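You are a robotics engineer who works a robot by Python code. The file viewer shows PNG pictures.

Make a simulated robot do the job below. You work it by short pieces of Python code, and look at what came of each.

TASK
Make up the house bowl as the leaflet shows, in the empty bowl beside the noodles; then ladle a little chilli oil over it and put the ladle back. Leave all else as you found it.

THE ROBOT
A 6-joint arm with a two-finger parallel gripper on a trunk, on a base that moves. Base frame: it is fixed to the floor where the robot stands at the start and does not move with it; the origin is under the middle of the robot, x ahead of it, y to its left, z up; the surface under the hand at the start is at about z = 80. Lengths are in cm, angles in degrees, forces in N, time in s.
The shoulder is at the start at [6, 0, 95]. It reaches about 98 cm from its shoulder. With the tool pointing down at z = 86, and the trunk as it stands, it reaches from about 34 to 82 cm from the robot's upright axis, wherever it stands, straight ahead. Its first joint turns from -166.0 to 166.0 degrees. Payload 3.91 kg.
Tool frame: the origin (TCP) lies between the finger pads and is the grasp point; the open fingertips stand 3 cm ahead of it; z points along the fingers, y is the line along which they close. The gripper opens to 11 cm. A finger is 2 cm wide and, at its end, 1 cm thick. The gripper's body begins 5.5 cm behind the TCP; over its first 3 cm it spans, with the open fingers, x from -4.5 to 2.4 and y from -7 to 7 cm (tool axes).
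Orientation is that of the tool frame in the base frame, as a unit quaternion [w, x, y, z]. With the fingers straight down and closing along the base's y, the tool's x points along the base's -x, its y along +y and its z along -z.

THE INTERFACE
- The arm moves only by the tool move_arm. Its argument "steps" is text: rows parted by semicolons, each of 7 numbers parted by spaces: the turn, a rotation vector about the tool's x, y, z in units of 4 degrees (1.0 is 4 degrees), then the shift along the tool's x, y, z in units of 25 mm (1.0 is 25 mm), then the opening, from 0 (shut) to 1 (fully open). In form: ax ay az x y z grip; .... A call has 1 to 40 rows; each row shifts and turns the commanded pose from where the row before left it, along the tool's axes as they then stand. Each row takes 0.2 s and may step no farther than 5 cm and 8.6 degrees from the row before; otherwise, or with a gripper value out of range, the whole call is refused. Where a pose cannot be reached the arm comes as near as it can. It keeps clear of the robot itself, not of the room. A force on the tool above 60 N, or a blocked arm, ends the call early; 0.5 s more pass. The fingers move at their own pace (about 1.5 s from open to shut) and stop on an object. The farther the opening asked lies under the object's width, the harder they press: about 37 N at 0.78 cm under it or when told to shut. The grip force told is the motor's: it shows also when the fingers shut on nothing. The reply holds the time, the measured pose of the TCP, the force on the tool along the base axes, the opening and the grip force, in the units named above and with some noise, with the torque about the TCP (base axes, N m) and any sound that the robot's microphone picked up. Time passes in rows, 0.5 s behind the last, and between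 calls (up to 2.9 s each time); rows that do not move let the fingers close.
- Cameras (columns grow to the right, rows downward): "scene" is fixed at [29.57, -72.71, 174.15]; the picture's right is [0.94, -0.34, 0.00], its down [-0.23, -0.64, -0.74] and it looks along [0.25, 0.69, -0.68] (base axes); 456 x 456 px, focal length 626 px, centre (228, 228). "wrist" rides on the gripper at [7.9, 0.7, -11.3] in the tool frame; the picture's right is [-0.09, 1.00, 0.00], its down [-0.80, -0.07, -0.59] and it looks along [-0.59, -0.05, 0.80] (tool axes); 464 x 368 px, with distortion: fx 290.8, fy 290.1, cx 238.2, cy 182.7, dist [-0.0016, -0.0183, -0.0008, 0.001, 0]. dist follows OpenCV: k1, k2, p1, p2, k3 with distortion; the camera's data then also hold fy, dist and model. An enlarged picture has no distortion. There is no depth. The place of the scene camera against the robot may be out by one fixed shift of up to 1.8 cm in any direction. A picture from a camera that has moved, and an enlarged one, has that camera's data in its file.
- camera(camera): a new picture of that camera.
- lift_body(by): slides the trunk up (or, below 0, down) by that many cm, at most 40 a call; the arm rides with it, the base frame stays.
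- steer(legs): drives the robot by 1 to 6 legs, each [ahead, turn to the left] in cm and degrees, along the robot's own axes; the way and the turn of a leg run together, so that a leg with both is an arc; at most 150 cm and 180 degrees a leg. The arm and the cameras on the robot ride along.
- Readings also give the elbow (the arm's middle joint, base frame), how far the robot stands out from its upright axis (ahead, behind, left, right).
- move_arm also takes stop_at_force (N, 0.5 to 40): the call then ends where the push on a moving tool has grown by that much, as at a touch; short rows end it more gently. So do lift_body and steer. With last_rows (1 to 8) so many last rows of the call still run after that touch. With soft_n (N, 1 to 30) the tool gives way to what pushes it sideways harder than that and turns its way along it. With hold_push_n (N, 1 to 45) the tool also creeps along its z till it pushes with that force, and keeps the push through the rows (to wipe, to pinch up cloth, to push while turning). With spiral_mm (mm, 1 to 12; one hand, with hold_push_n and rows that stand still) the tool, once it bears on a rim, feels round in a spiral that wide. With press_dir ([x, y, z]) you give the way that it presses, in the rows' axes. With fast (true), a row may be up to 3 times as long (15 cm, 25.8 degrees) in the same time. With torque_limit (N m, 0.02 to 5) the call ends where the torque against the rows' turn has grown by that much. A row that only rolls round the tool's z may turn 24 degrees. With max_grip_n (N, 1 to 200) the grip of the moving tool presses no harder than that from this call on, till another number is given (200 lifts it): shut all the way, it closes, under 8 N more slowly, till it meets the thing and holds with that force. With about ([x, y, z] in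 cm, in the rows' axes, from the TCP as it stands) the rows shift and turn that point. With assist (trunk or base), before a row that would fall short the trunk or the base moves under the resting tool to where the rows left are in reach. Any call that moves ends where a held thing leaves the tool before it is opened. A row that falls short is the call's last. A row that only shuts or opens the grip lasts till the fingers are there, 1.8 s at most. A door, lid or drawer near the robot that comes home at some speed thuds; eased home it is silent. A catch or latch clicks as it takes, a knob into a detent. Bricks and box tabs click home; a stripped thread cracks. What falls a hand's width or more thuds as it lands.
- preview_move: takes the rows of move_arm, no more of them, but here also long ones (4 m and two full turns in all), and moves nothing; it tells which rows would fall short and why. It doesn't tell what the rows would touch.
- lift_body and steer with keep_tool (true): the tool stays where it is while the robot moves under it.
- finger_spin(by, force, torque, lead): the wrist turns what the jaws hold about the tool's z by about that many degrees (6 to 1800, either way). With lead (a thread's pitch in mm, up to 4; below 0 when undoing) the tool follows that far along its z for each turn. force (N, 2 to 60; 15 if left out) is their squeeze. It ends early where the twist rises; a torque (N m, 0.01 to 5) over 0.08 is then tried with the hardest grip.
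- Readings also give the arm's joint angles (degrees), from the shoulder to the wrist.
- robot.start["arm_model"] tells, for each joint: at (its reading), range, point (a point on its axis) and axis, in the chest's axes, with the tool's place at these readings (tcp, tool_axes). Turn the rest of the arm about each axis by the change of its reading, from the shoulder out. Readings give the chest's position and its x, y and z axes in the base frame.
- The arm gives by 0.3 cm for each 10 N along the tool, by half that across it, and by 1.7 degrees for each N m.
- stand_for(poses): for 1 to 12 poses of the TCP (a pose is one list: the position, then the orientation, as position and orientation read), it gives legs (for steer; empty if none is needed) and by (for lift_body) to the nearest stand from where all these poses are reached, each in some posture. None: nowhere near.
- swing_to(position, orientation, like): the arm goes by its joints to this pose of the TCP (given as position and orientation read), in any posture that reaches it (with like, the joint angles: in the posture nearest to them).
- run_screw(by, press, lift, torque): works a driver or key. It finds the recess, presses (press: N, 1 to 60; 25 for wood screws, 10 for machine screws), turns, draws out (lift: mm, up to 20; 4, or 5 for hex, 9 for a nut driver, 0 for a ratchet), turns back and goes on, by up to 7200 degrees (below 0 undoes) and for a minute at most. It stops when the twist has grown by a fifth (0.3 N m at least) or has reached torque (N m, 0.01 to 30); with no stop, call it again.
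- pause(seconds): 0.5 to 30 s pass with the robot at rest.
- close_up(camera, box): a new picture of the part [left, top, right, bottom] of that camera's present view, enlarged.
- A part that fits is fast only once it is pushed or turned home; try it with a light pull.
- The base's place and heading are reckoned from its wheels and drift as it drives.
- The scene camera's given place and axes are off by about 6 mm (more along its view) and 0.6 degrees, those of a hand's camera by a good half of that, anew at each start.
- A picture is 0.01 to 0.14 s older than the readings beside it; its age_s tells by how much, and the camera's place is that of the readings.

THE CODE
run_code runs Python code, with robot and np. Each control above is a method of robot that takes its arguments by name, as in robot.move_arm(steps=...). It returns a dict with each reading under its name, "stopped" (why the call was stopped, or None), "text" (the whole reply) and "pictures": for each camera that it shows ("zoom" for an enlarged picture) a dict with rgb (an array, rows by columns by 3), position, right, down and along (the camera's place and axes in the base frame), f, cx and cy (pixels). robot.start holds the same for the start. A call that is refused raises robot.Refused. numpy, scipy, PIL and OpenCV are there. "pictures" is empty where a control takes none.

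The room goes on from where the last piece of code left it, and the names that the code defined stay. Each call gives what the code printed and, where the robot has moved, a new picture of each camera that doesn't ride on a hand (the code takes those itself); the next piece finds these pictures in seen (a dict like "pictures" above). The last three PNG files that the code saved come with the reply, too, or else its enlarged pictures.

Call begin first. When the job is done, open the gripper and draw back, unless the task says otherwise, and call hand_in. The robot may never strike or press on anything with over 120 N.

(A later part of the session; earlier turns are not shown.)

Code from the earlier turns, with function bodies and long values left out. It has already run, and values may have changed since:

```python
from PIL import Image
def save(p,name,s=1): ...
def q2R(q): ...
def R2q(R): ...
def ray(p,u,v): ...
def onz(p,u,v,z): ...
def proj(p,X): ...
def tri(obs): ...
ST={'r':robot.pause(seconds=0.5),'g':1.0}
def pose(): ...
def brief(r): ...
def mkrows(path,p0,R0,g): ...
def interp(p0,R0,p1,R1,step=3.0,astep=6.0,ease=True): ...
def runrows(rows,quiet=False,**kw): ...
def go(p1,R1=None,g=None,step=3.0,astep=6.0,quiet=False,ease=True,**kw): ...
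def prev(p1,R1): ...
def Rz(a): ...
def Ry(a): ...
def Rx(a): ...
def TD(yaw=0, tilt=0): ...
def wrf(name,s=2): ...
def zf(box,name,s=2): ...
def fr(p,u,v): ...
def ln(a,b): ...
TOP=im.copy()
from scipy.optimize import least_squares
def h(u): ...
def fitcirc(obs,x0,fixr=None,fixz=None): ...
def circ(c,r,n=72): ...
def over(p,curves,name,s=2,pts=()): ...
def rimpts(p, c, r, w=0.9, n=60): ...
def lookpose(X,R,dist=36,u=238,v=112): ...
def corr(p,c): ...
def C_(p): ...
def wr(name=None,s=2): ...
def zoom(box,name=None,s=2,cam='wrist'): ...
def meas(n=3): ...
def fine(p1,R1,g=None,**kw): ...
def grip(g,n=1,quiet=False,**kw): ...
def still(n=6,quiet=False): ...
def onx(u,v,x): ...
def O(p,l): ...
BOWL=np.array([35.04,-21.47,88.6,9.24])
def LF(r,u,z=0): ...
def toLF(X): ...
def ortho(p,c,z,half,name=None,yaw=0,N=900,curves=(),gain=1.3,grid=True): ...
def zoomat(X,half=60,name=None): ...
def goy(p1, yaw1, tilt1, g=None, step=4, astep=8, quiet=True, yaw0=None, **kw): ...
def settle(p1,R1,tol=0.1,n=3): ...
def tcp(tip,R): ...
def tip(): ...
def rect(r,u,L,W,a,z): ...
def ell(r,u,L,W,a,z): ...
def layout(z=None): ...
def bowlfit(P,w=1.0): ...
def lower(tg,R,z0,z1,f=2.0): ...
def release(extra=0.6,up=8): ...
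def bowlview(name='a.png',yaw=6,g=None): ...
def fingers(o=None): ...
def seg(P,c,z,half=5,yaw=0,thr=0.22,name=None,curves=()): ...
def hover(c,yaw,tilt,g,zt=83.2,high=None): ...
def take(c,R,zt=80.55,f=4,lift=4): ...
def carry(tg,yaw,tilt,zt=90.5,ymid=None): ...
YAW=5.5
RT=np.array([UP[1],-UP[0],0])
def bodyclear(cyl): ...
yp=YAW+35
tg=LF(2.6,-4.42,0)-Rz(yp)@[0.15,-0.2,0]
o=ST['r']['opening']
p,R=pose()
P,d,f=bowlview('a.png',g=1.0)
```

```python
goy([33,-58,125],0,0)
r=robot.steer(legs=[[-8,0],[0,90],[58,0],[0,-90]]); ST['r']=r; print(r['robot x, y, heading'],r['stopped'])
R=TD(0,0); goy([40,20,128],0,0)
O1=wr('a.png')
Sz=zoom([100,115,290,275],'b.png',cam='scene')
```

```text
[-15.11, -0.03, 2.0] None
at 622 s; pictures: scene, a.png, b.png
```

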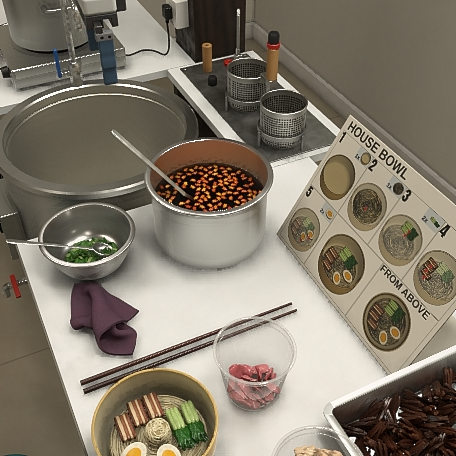

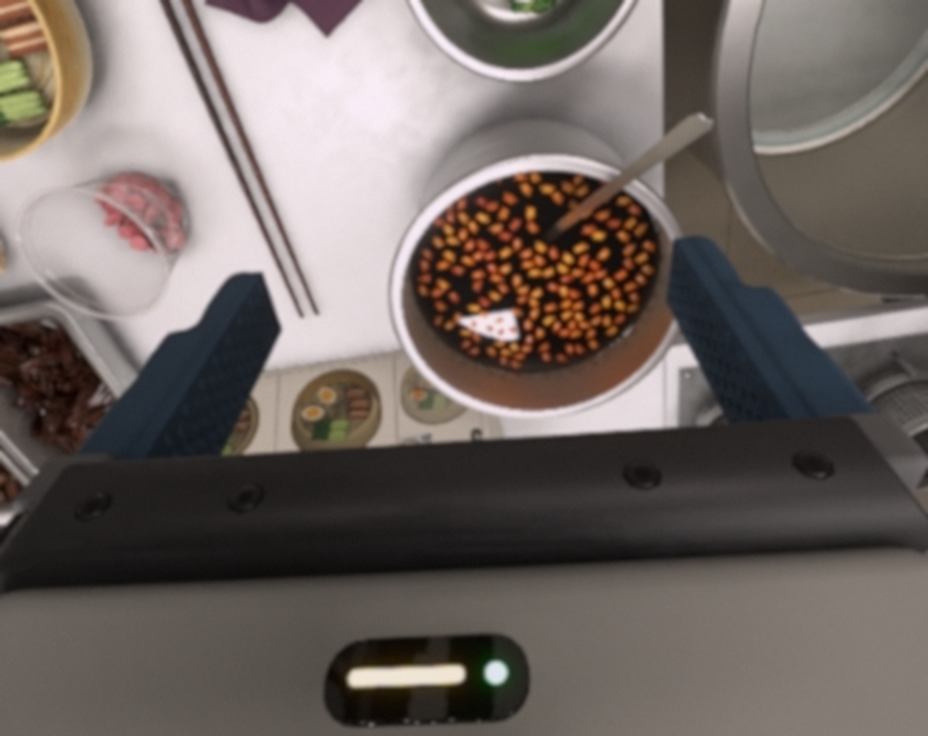

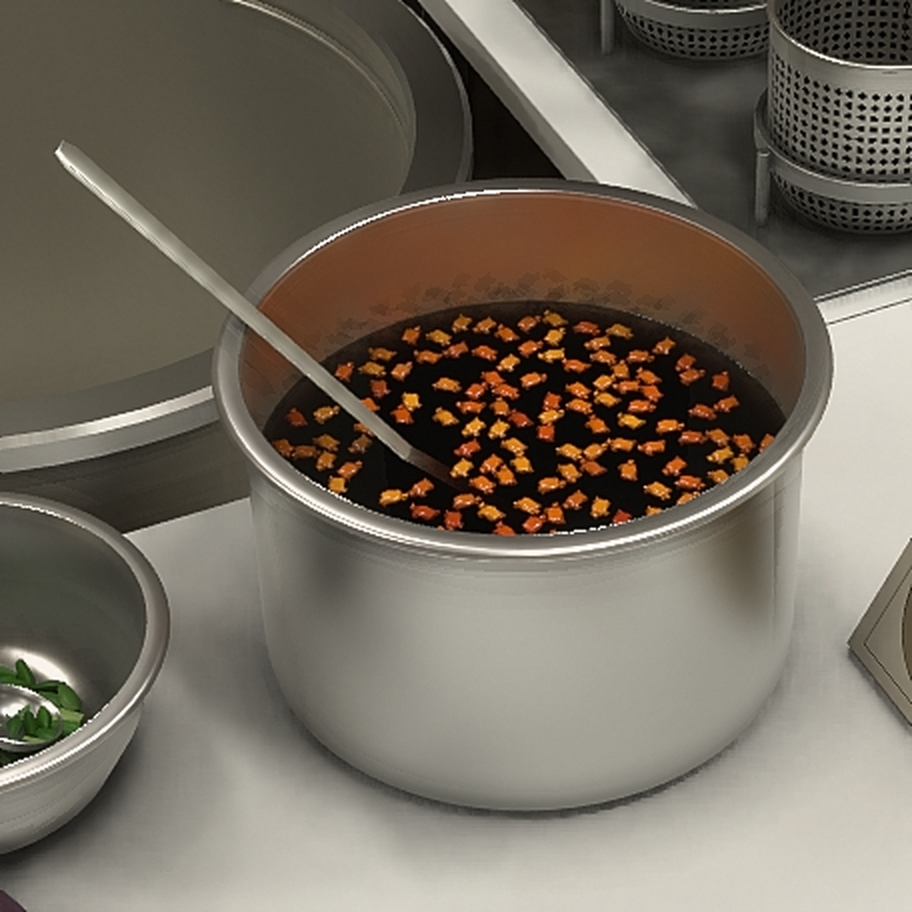

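```python
r=robot.steer(legs=[[7,0]]); ST['r']=r; print(r['robot x, y, heading'],r['stopped'])
HX=[51,29,97]
OV=[]
for n,(yaw,tilt,dist) in zip('abc',[(-40,15,42),(50,-30,42),(-40,-25,46)]):
    R=TD(yaw,tilt); p=lookpose(HX,R,dist); print(p)
    goy(p,yaw,tilt); still(3,True); print(ST['r']['joint angles'])
    OV.append(zoom([100,0,376,215],n+'.png'))
```

```text
[-8.1, 0.16, 1.7] None
[ 50.66  30.15 125.81]
[-23.4, 34.7, 0.0, 53.6, 13.6, 98.1, 65.9]
[ 36.94  13.28 116.66]
[-8.0, -6.3, 0.0, 127.4, 30.6, 38.9, -60.7]
[ 34.47  43.9  121.12]
[-57.1, 25.6, 0.0, 77.3, -24.5, 82.1, 103.1]
at 634 s; pictures: scene, a.png, b.png, c.png
```

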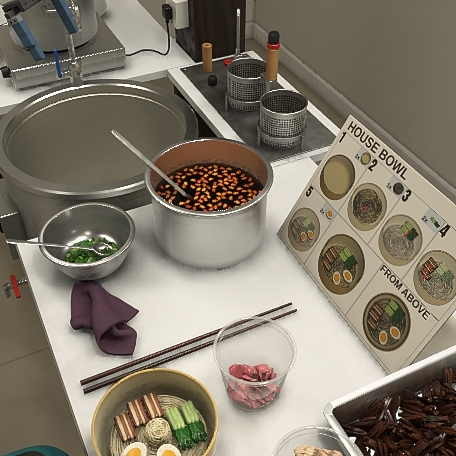

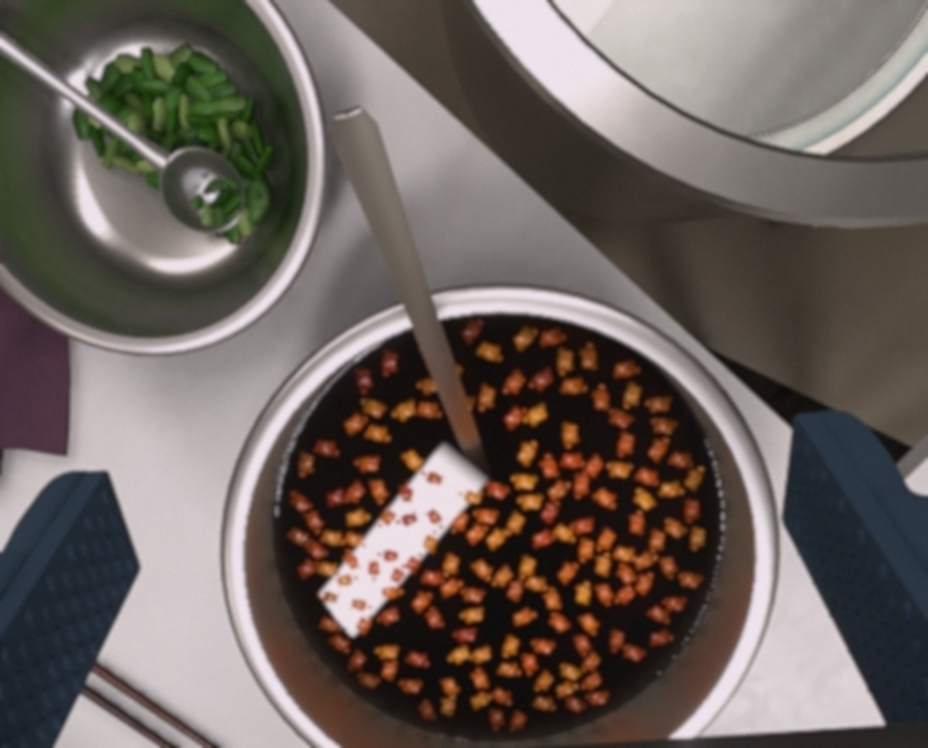

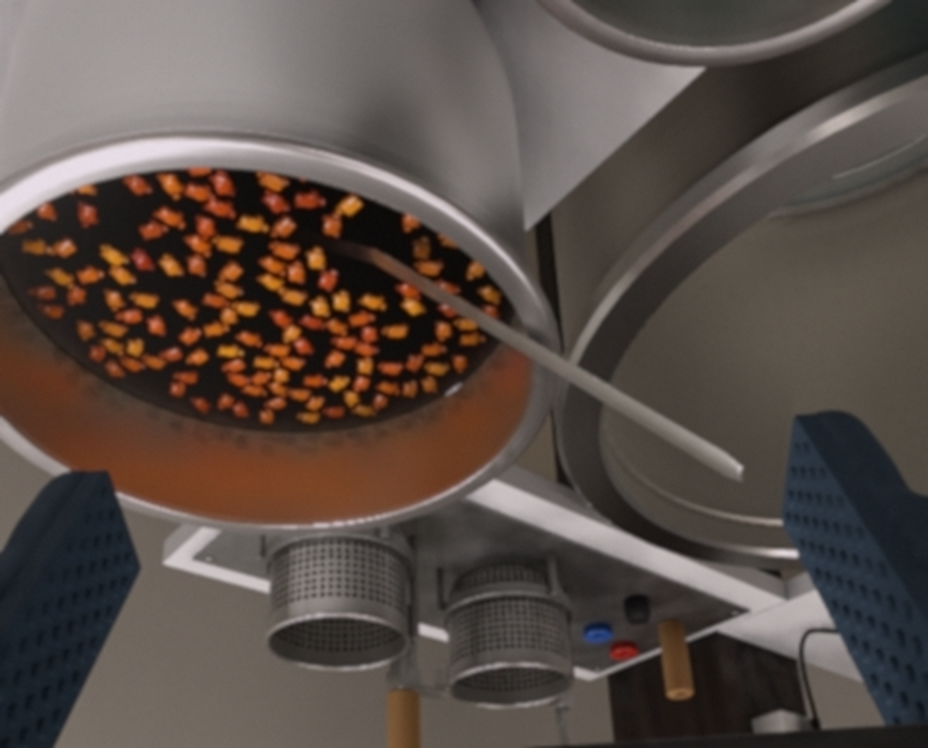

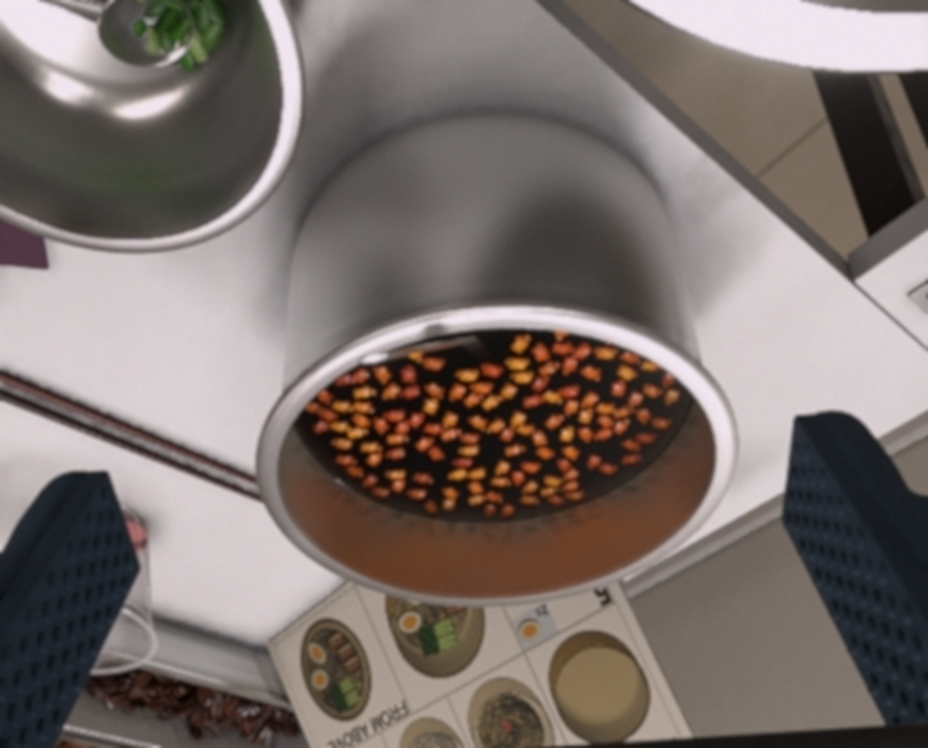

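```python
a,b,c=OV
E,e=tri(O(a,[(348,115)])+O(b,[(742,472)])+O(c,[(373,358)])); print('end',E,e)
E2,e=tri(O(a,[(348,115)])+O(b,[(742,472)])); print('end',E2,e)
def plane(p,u1,u2):
    n=np.cross(ray(p,h(u1[0]),h(u1[1])),ray(p,h(u2[0]),h(u2[1]))); return n/np.linalg.norm(n)
na=plane(a,(358,140),(466,437)); nb=plane(b,(725,461),(385,261))
D=np.cross(na,nb); D/=np.linalg.norm(D); D*=-np.sign(D[2]); print('dir',D,'az',np.degrees(np.arctan2(D[1],D[0])),'elev',np.degrees(np.arcsin(-D[2])))
X0=np.linalg.solve(np.array([na,nb,D]),[na@a['position'],nb@b['position'],D@E2]); print('end on line',X0)
print('entry',*tri(O(a,[(470,447)])+O(b,[(378,257)])))
OP,e=fitcirc(O(a,[(222,545),(500,285),(778,540),(300,362),(690,345),(730,690)])+O(b,[(190,131),(556,350),(300,529),(450,200)])+O(c,[(257,470),(739,440),(500,305),(500,603)]),[60,23,96,11.5]);print('pot rim',OP,e)
OL,e=fitcirc(O(a,[(273,530),(725,520),(500,738)])+O(b,[(290,433),(100,380),(450,395)])+O(c,[(500,521),(330,470),(670,450)]),[60,23,90,10.5]);print('oil',OL,e)
print('width', np.linalg.norm(onz(a,h(335),h(140),E[2]-0.8)-onz(a,h(378),h(126),E[2]-0.8)), np.linalg.norm(onz(a,h(405),h(305),96)-onz(a,h(432),h(295),96)))
over(a,[np.array([X0,X0+D*35]),circ(OP[:3],OP[3]),circ(OL[:3],OL[3])],'a.png')
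over(b,[np.array([X0,X0+D*35]),circ(OP[:3],OP[3]),circ(OL[:3],OL[3])],'b.png')
zz=zoom([180,70,280,130],'c.png')
```

```text
end [ 41.72  33.29 104.09] [0.07 0.09 0.07]
end [ 41.72  33.34 104.  ] [0.06 0.06]
dir [ 0.61 -0.34 -0.71] az -29.26985954317663 elev 45.41053867843484
end on line [ 41.68  33.38 103.95]
entry [53.93 26.6  89.88] [0.17 0.17]
pot rim [58.62 23.93 95.67 13.08] 0.1760620537988208
oil [58.54 24.19 90.12 11.78] 0.16903432963830547
width 1.491868441517499 1.2109108026154654
at 634 s; pictures: a.png, b.png, c.png
```

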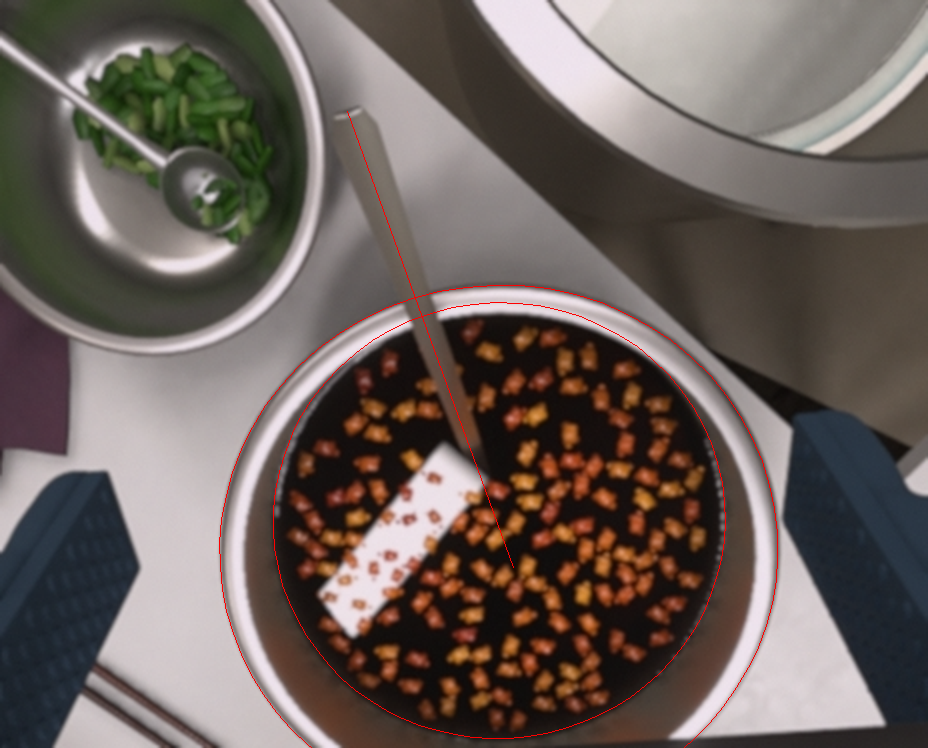

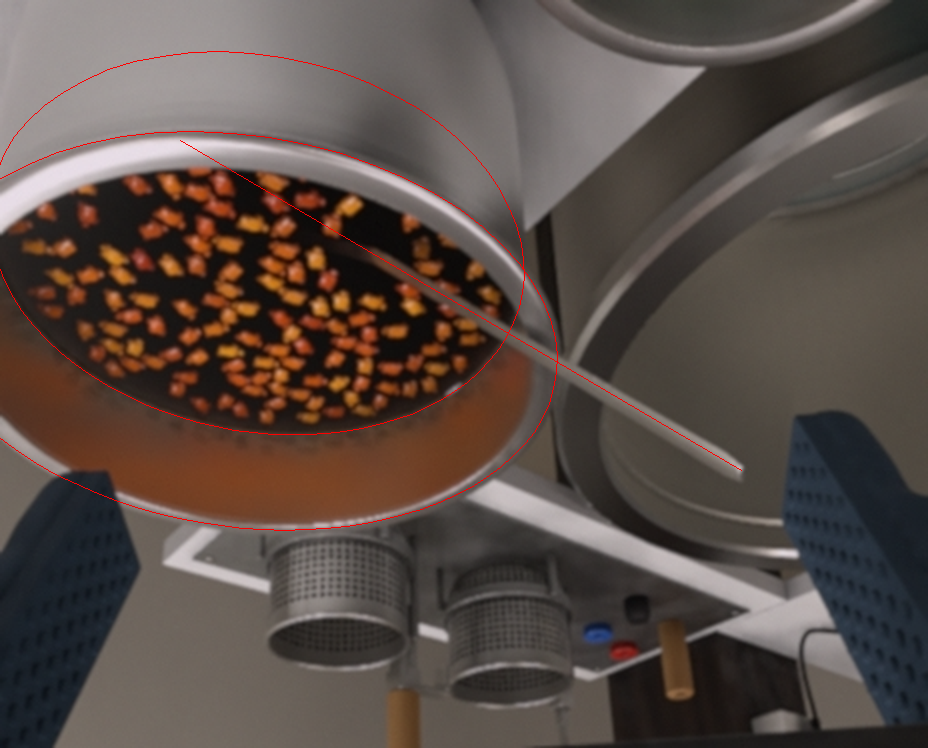

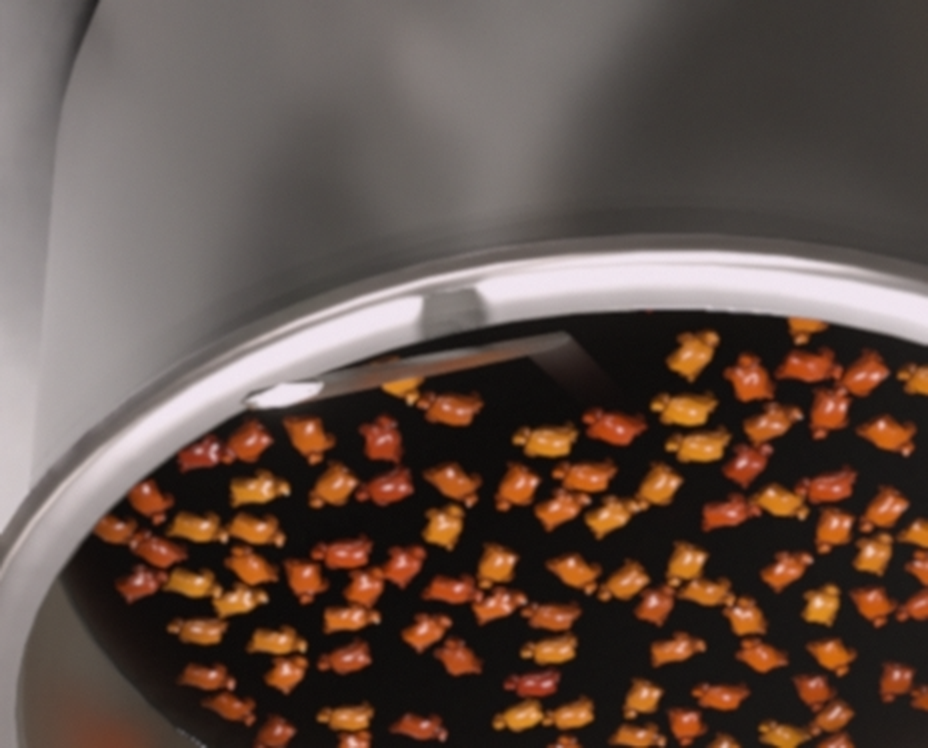

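```python
AZ0,EL0=-29.3,45.4; HE=np.array([41.7,33.35,104.0])
def RL(az,el,side=-1):
    a_,e_=np.radians(az),np.radians(el)
    z=np.array([np.cos(e_)*np.cos(a_),np.cos(e_)*np.sin(a_),-np.sin(e_)]); x=side*np.array([-np.sin(a_),np.cos(a_),0])
    return np.stack([x,np.cross(z,x),z],1)
RG=RL(AZ0,EL0); print(RG)
q1,q2=[zz['position']+ray(zz,h(u),h(v))*((HE-zz['position'])@RG[:,2])/(ray(zz,h(u),h(v))@RG[:,2]) for u,v in [(245,402),(325,387)]]
print('end corners in grasp frame',RG.T@(q1-HE),RG.T@(q2-HE))
goy([36,5,122],0,15)
BV=[]
for yaw,tilt in [(6,22),(-50,10)]:
    R=TD(yaw,tilt); goy(lookpose(BOWL[:3],R,36),yaw,tilt); still(3,True)
    P=zoom([110,0,366,205]); BV.append(P)
    o=rimpts(P,BOWL[:3],BOWL[3],w=3.0); x,e=fitcirc(o,BOWL,fixz=88.6); print(len(o),x,e)
    x,e=fitcirc(rimpts(P,x[:3]*[1,1,0]+[0,0,88.6],x[3]),x,fixz=88.6); print(x,e); BV[-1]=(P,x)
over(BV[0][0],[circ([*BV[0][1][:2],88.6],9.24)],'a.png')
goy([36,10,122],20,0)
prev(HE-8*RG[:,2],RG)
print(ST['r']['text'])
```

```text
[[-0.49 -0.62  0.61]
 [-0.87  0.35 -0.34]
 [-0.   -0.7  -0.71]]
end corners in grasp frame [ 0.57 -0.17  0.  ] [-0.47 -0.2   0.  ]
49 [ 34.46 -22.05  88.56   9.22] 0.5106410898152192
[ 34.45 -22.06  88.56   9.23] 0.011229939068582212
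52 [ 34.48 -22.02  88.58   9.22] 0.012134792159254887
[ 34.47 -22.02  88.58   9.22] 0.013342582293767587
every row is in reach
time_s: 645.6
position: [36.01, 10.41, 121.93]
orientation: [0.0, -0.172, 0.985, -0.004]
wrist_force: [0.1, 0.8, -0.3]
torque: [-0.02, 0.0, -0.02]
opening: 11.01
finger_force: 0.1
joint angles: [-13.4, -1.0, 0.0, 108.8, -0.3, 72.3, -4.7]
elbow: [0.88, 1.26, 150.05]
joints allow a turn about the tool's z of: [170.0, -160.0]
trunk travel left (down, up): [-52.6, 8.4]
robot x, y, heading: [-8.1, 0.16, 1.7]
stands out: [49.2, 26.0, 26.3, 26.3]
chest position: [-8.19, 0.06, 110.02]
chest axes: [[0.9996, 0.0281, -0.0002], [-0.0281, 0.9996, -0.0001], [0.0002, 0.0001, 1.0]]
at 646 s; pictures: scene, a.png
```

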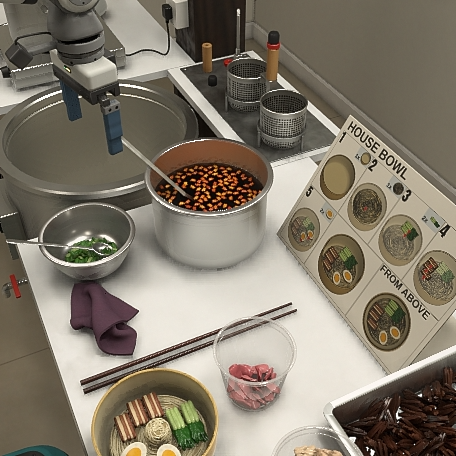

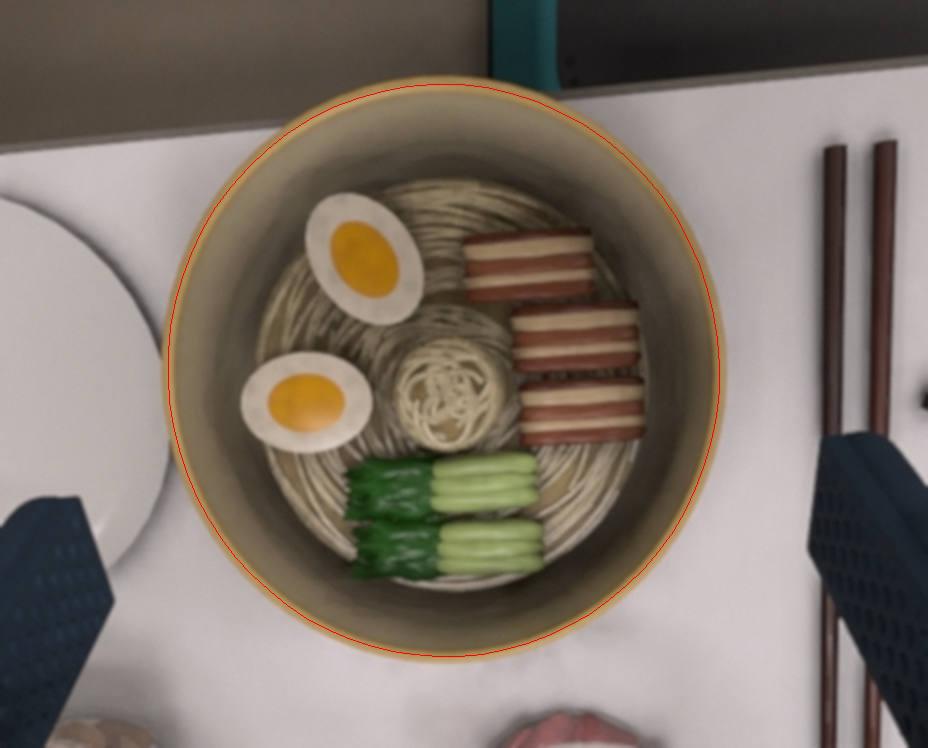

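```python
BOWL=np.array([34.46,-22.04,88.6,9.24])
D=RG[:,2]
go(HE-16*D,RG,g=3.2/11,step=3.5)
go(HE-7*D,RG,step=2); print(settle(HE-7*D,RG))
P=wr(); over(P,[np.array([HE,HE+D*20])],'a.png',pts=[HE,tip()])
Zp=zoom([180,70,290,160]); over(Zp,[np.array([HE,HE+D*20])],'b.png',pts=[HE])
def prevpath(ws):
    p0,R0=pose(); path=[]; p,R=p0,R0
    for p1,R1 in ws:
        path+=interp(p,R,p1,R1,9,14,False); p,R=np.array(p1,float),R1
    r=robot.preview_move(steps='; '.join(mkrows(path,p0,R0,ST['g']))); print(len(path),r['text'])
L=26
def cup(c,az,el): R=RL(az,el); return (np.array(c,float)-L*R[:,2],R)
prevpath([(HE+2*D,RG),cup([60,23,102],-29,45),cup([48,0,102],-60,45),cup([34.5,-22,100],-90,45),cup([34.5,-22,93],-90,45),cup([34.5,-21,93],-90,100)])
```

```text
position: [31.98, 38.55, 115.21] | orientation: [0.194, -0.471, 0.796, -0.327] | wrist_force: [0.6, -1.0, 0.7] | torque: [0.01, 0.01, 0.01] | opening: 7.07 | finger_force: 0.1 | joint angles: [-63.0, 19.5, 0.0, 103.0, -48.3, 69.7, 26.2] | stopped: None
  >> joints allow a turn about the tool's z of: [140.0, -190.0]
position: [37.27, 35.86, 108.85] | orientation: [0.191, -0.466, 0.8, -0.327] | wrist_force: [0.4, -0.5, -0.3] | torque: [0.02, 0.02, -0.01] | opening: 4.02 | finger_force: 0.1 | joint angles: [-56.1, 24.4, 0.0, 106.7, -53.7, 60.4, 30.1] | stopped: None
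  >> joints allow a turn about the tool's z of: [140.0, -200.0]
[-0.2   0.02 -0.04]
15 every row is in reach
at 654 s; pictures: scene, a.png, b.png
```

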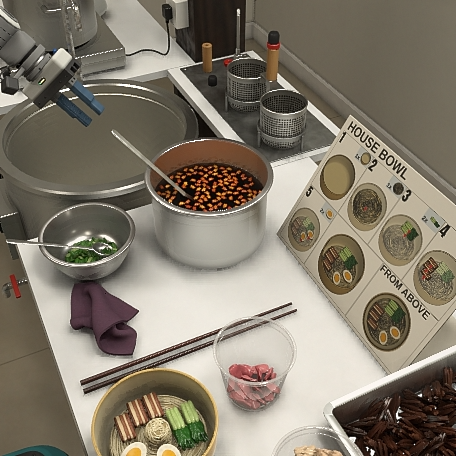

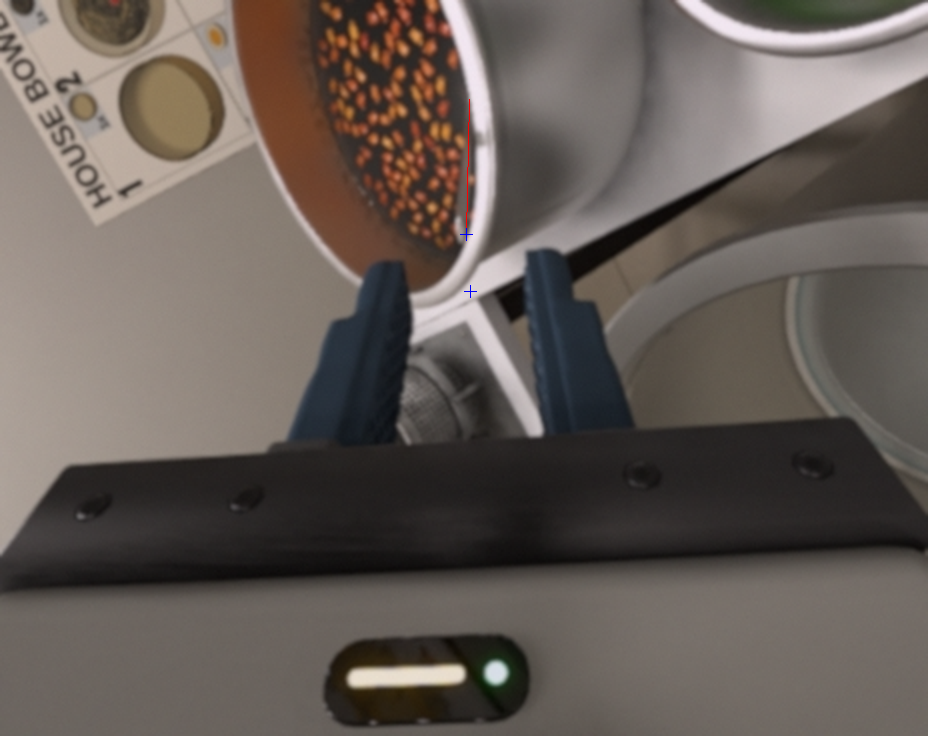

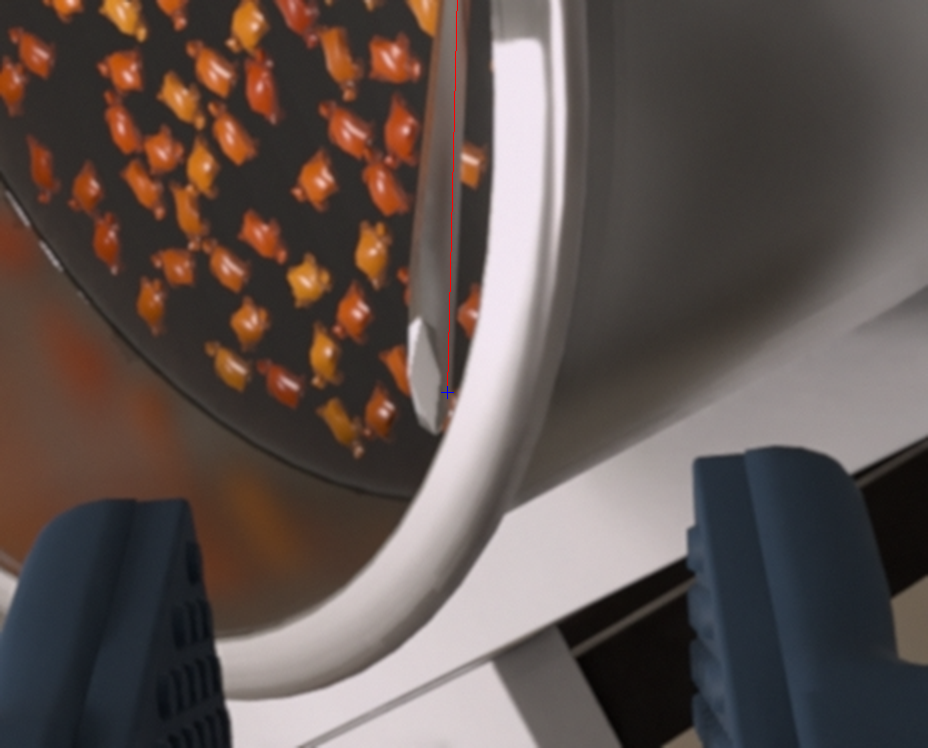

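```python
rr=ray(Zp,h(424),h(375)); HE=Zp['position']+rr*((HE-Zp['position'])@D)/(rr@D); print(HE)
PG=HE+2.0*D+0.05*RG[:,1]
go(PG,RG,step=1.0,stop_at_force=3); print(settle(PG,RG))
def wrench(n=10):
    F=[];T=[]
    for i in range(n):
        r=robot.pause(seconds=0.5); F.append(r['mean force']); T.append(r['torque'])
    ST['r']=r; return np.mean(F,0),np.mean(T,0)
np.set_printoptions(precision=3,suppress=True)
W0=wrench(12); print(W0)
P=wr(); over(P,[np.array([HE,HE+D*20])],'a.png',pts=[HE,tip()])
zoom([70,95,170,195],'b.png',cam='scene')
```

```text
[ 41.73  33.14 104.13]
position: [42.91, 32.35, 102.64] | orientation: [0.191, -0.466, 0.8, -0.327] | wrist_force: [0.3, 0.3, 0.8] | torque: [-0.01, 0.01, -0.03] | opening: 3.12 | finger_force: 0.1 | joint angles: [-48.5, 30.6, 0.0, 108.0, -61.3, 51.8, 34.1] | stopped: None
  >> joints allow a turn about the tool's z of: [130.0, -200.0]
[ 0.08 -0.03  0.01]
(array([ 0.042,  0.033, -0.073]), array([ 0.003, -0.008,  0.007]))
at 667 s; pictures: scene, a.png, b.png
```

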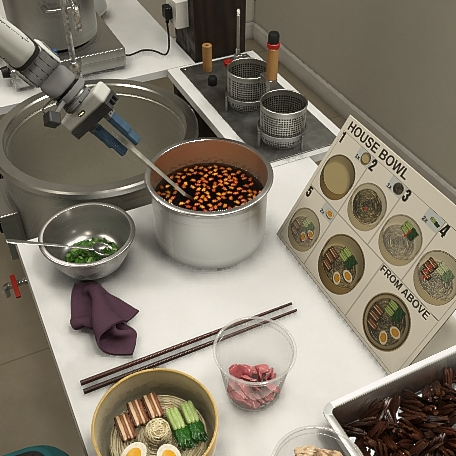

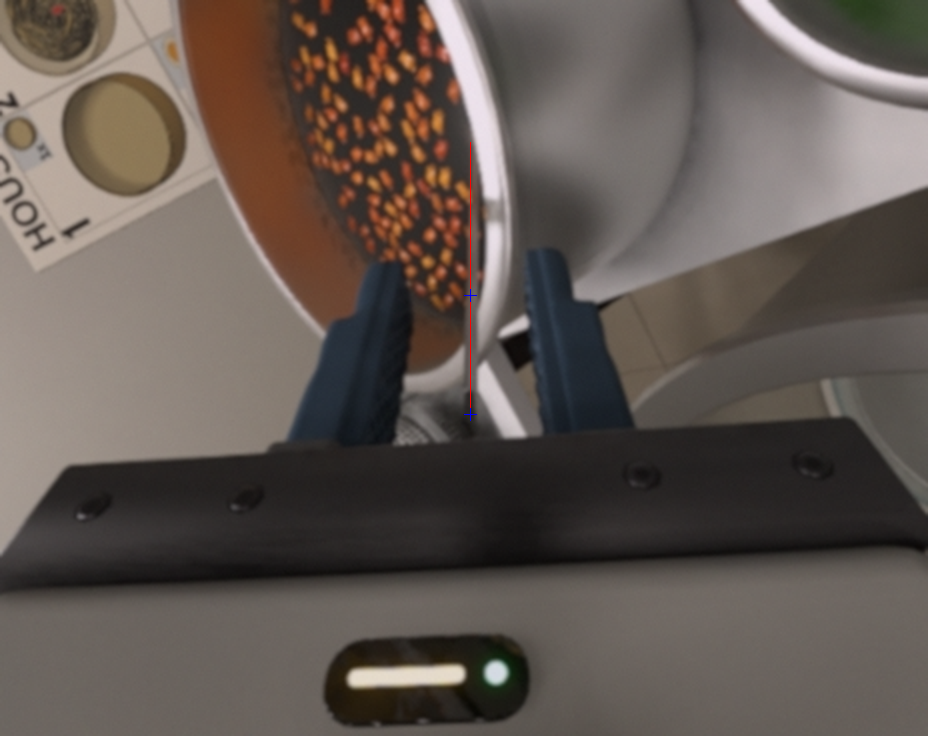

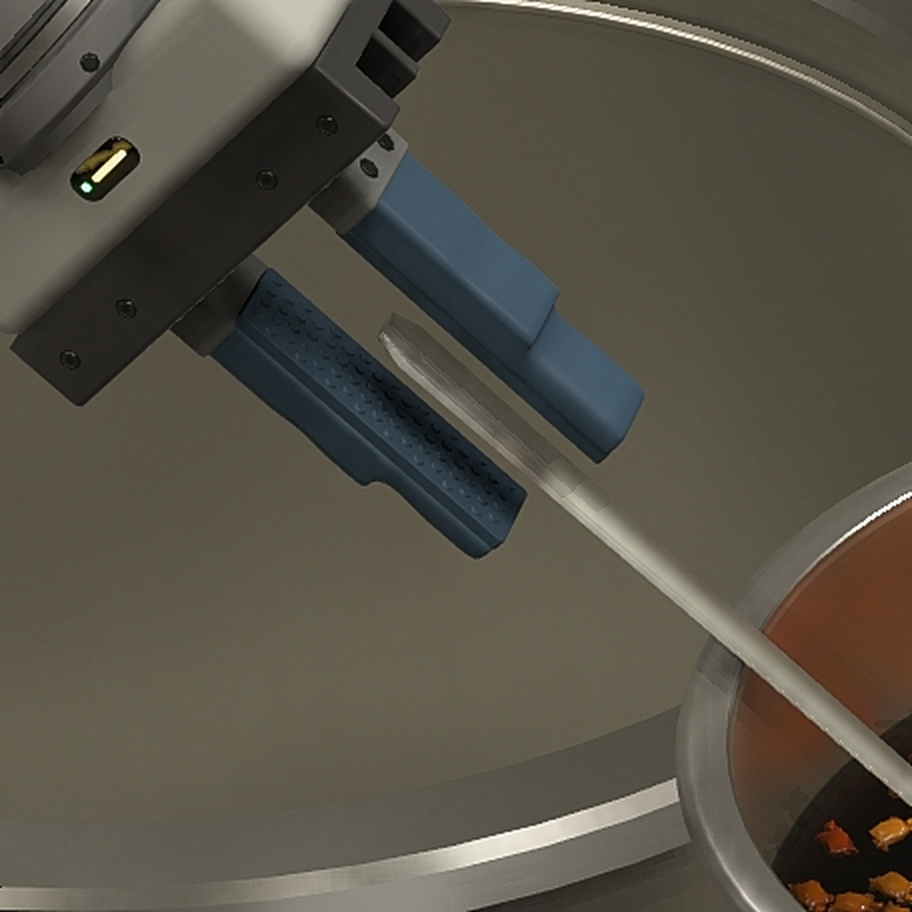

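```python
grip(0,1,max_grip_n=40); still(6)
PG0,RG0=pose()
go(PG0+[0,0,2],RG,step=0.4,stop_at_force=8); still(4)
go(PG0+[0,0,8],RG,step=0.7,quiet=True); still(4)
P=wr('a.png')
zoom([140,130,280,240],'b.png',cam='scene')
```

```text
position: [42.8, 32.3, 102.72] | orientation: [0.186, -0.471, 0.799, -0.325] | wrist_force: [-0.4, 0.1, -1.3] | mean force: [-0.06, -0.09, -0.06] | torque: [0.09, 0.18, -0.02] | opening: 0.27 | finger_force: 36.4 | joint angles: [-48.5, 30.5, 0.0, 107.8, -60.5, 51.8, 32.9] | stopped: None
  >> joints allow a turn about the tool's z of: [140.0, -200.0]
position: [42.8, 32.31, 102.72] | orientation: [0.186, -0.471, 0.799, -0.325] | wrist_force: [-0.2, -0.4, 0.2] | mean force: [0.37, 0.06, 0.15] | torque: [0.11, 0.14, -0.04] | opening: 0.27 | finger_force: 37.1 | joint angles: [-48.5, 30.5, 0.0, 107.7, -60.5, 51.8, 32.8] | stopped: None
  >> joints allow a turn about the tool's z of: [140.0, -200.0]
position: [42.8, 32.61, 104.73] | orientation: [0.194, -0.464, 0.799, -0.329] | wrist_force: [0.0, -0.2, -0.9] | torque: [0.05, 0.11, 0.0] | opening: 0.27 | finger_force: 37.0 | joint angles: [-49.0, 28.9, 0.0, 107.3, -60.0, 53.5, 32.2] | stopped: None
  >> joints allow a turn about the tool's z of: [140.0, -200.0]
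position: [42.8, 32.6, 104.73] | orientation: [0.194, -0.464, 0.799, -0.329] | wrist_force: [-0.6, -0.3, -0.4] | mean force: [0.14, 0.2, -0.62] | torque: [0.07, 0.13, 0.0] | opening: 0.27 | finger_force: 36.7 | joint angles: [-49.0, 28.9, 0.0, 107.3, -60.0, 53.5, 32.2] | stopped: None
  >> joints allow a turn about the tool's z of: [140.0, -200.0]
position: [42.96, 32.22, 110.74] | orientation: [0.192, -0.468, 0.798, -0.326] | wrist_force: [0.1, 0.0, -1.4] | mean force: [-0.02, -0.35, -1.47] | torque: [0.1, 0.23, -0.05] | opening: 0.27 | finger_force: 37.0 | joint angles: [-48.5, 23.2, 0.0, 105.2, -55.3, 56.9, 23.4] | stopped: None
  >> joints allow a turn about the tool's z of: [150.0, -190.0]
at 677 s; pictures: scene, a.png, b.png
```

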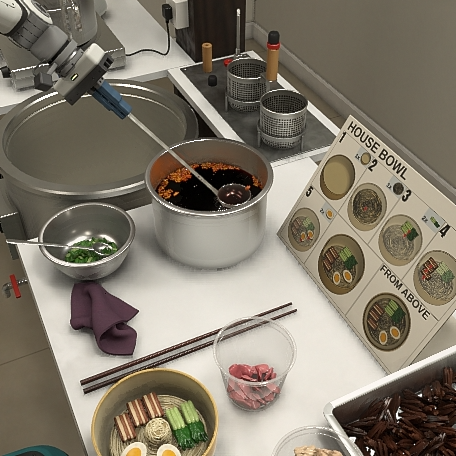

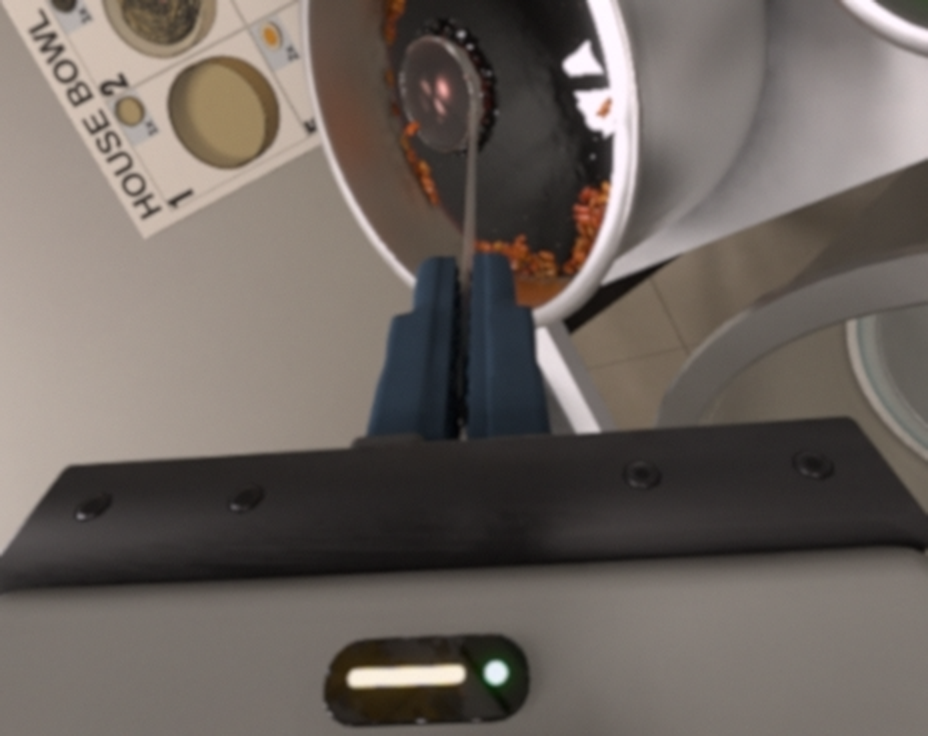

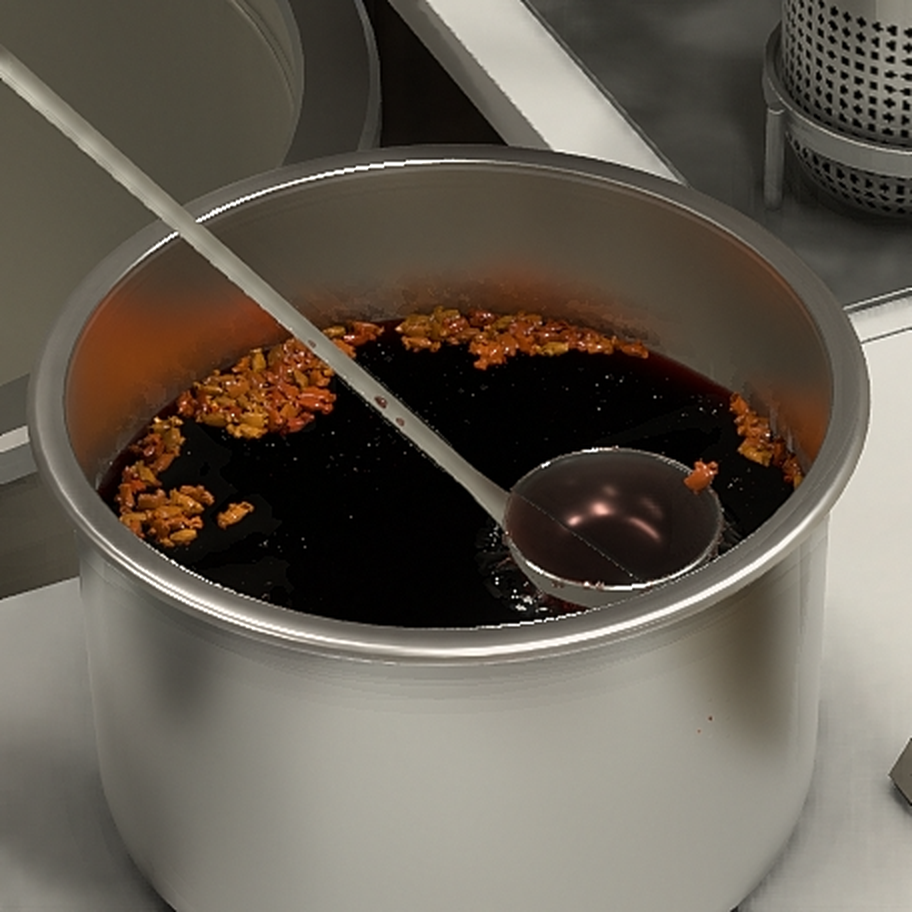

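```python
hh=np.array([np.cos(np.radians(AZ0)),np.sin(np.radians(AZ0)),0])
go(PG0+[0,0,11.5]-3*hh,RG,step=0.6,quiet=True); still(10)
LZc=zoom([180,5,260,85],'a.png')
LS=zoom([190,150,260,220],'b.png',cam='scene')
W1_=wrench(16); print(W1_, pose()[0])
```

```text
position: [40.08, 33.84, 114.18] | orientation: [0.192, -0.468, 0.797, -0.33] | wrist_force: [-0.8, -0.2, -1.3] | mean force: [-0.05, 0.0, -0.93] | torque: [0.09, 0.16, 0.01] | opening: 0.25 | finger_force: 37.6 | joint angles: [-52.2, 20.4, 0.0, 103.5, -52.3, 62.4, 21.3] | stopped: None
  >> joints allow a turn about the tool's z of: [150.0, -190.0]
(array([ 0.106, -0.046, -1.08 ]), array([ 0.086,  0.173, -0.006])) [ 40.08  33.84 114.19]
at 693 s; pictures: scene, a.png, b.png
```

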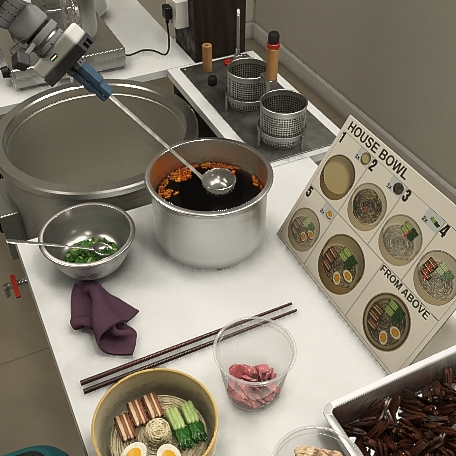

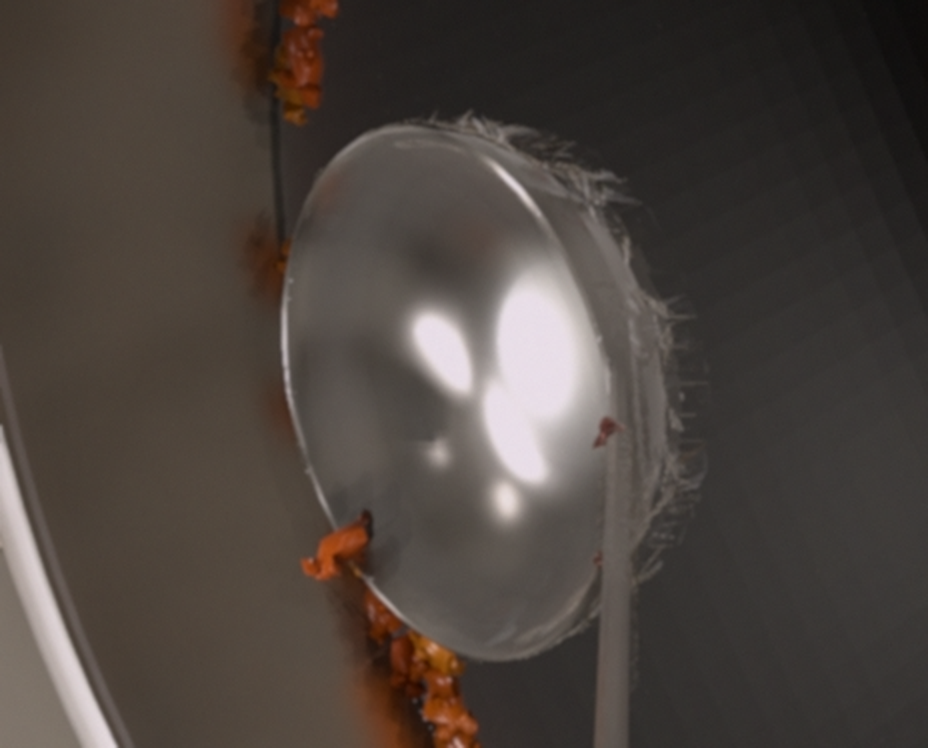

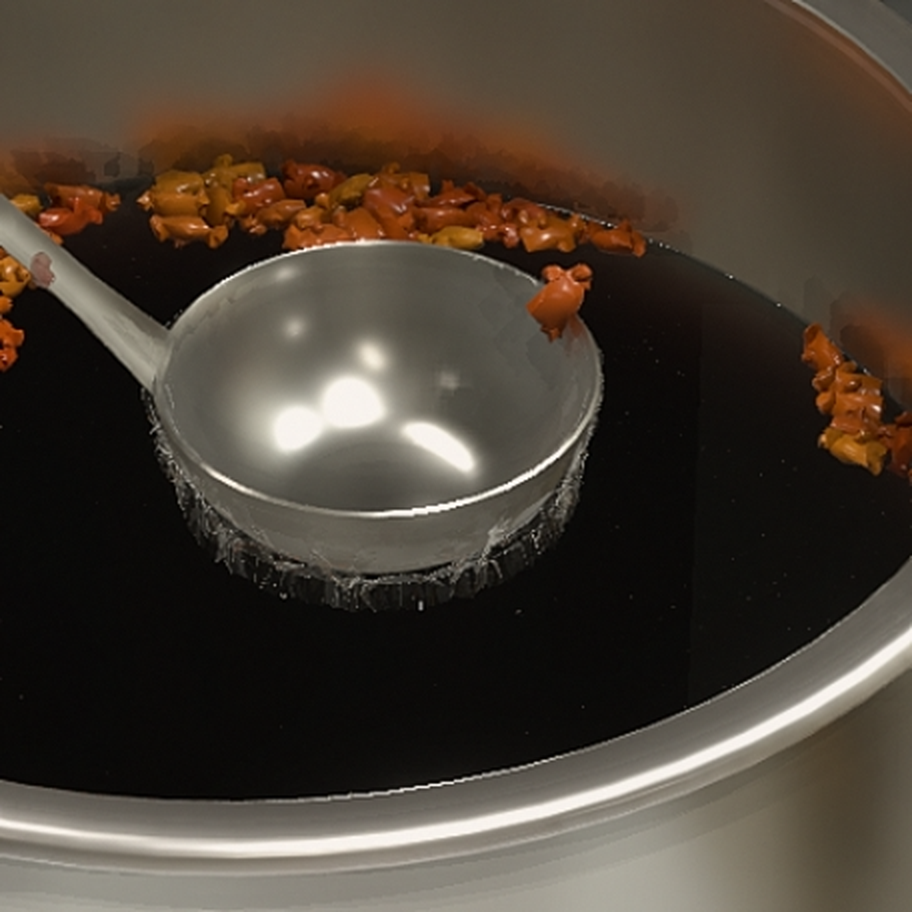

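```python
p_,R_=pose()
pts=[(400,125),(340,155),(300,215),(283,320),(296,430),(330,520),(420,635),(500,661),(560,635),(600,575),(612,440),(590,310),(545,215),(490,155)]
rays=np.array([R_.T@ray(LZc,h(u),h(v)) for u,v in pts]); o=R_.T@(LZc['position']-p_)
def f(x):
    c=np.array([x[4],x[0],x[1]]); n=np.array([0,-np.cos(np.radians(x[2])),-np.sin(np.radians(x[2]))])
    X=o+rays*((c-o)@n/(rays@n))[:,None]; return np.r_[np.linalg.norm(X-c,axis=1)-x[3],x[4]*1.0]
s=least_squares(f,[-2.4,28,45,3.4,0]); print(s.x,np.std(s.fun))
CUP=np.array([0,s.x[0],s.x[1]]); CA=s.x[2]; CR=s.x[3]
print('cup centre',p_+R_@CUP,'normal',R_@[0,-np.cos(np.radians(CA)),-np.sin(np.radians(CA))])
r=robot.pause(seconds=10); print(r['mean force'],r['text'][-300:])
zoom([180,5,260,85],'a.png'); zoom([190,150,260,220],'b.png',cam='scene'); wr('c.png')
```

```text
[-2.217 27.47  44.69   3.304  0.003] 0.03752434599989936
cup centre [58.345 23.564 96.293] normal [ 0.008 -0.001  1.   ]
[-0.03, 0.0, -1.06] 103.5, -52.3, 62.4, 21.3]
elbow: [7.91, 14.39, 146.35]
trunk travel left (down, up): [-52.6, 8.4]
robot x, y, heading: [-8.1, 0.16, 1.7]
stands out: [52.2, 26.0, 44.9, 26.3]
chest position: [-8.19, 0.07, 110.02]
chest axes: [[0.9996, 0.028, -0.0002], [-0.028, 0.9996, -0.0001], [0.0002, 0.0001, 1.0]]
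at 703 s; pictures: scene, a.png, b.png, c.png
```

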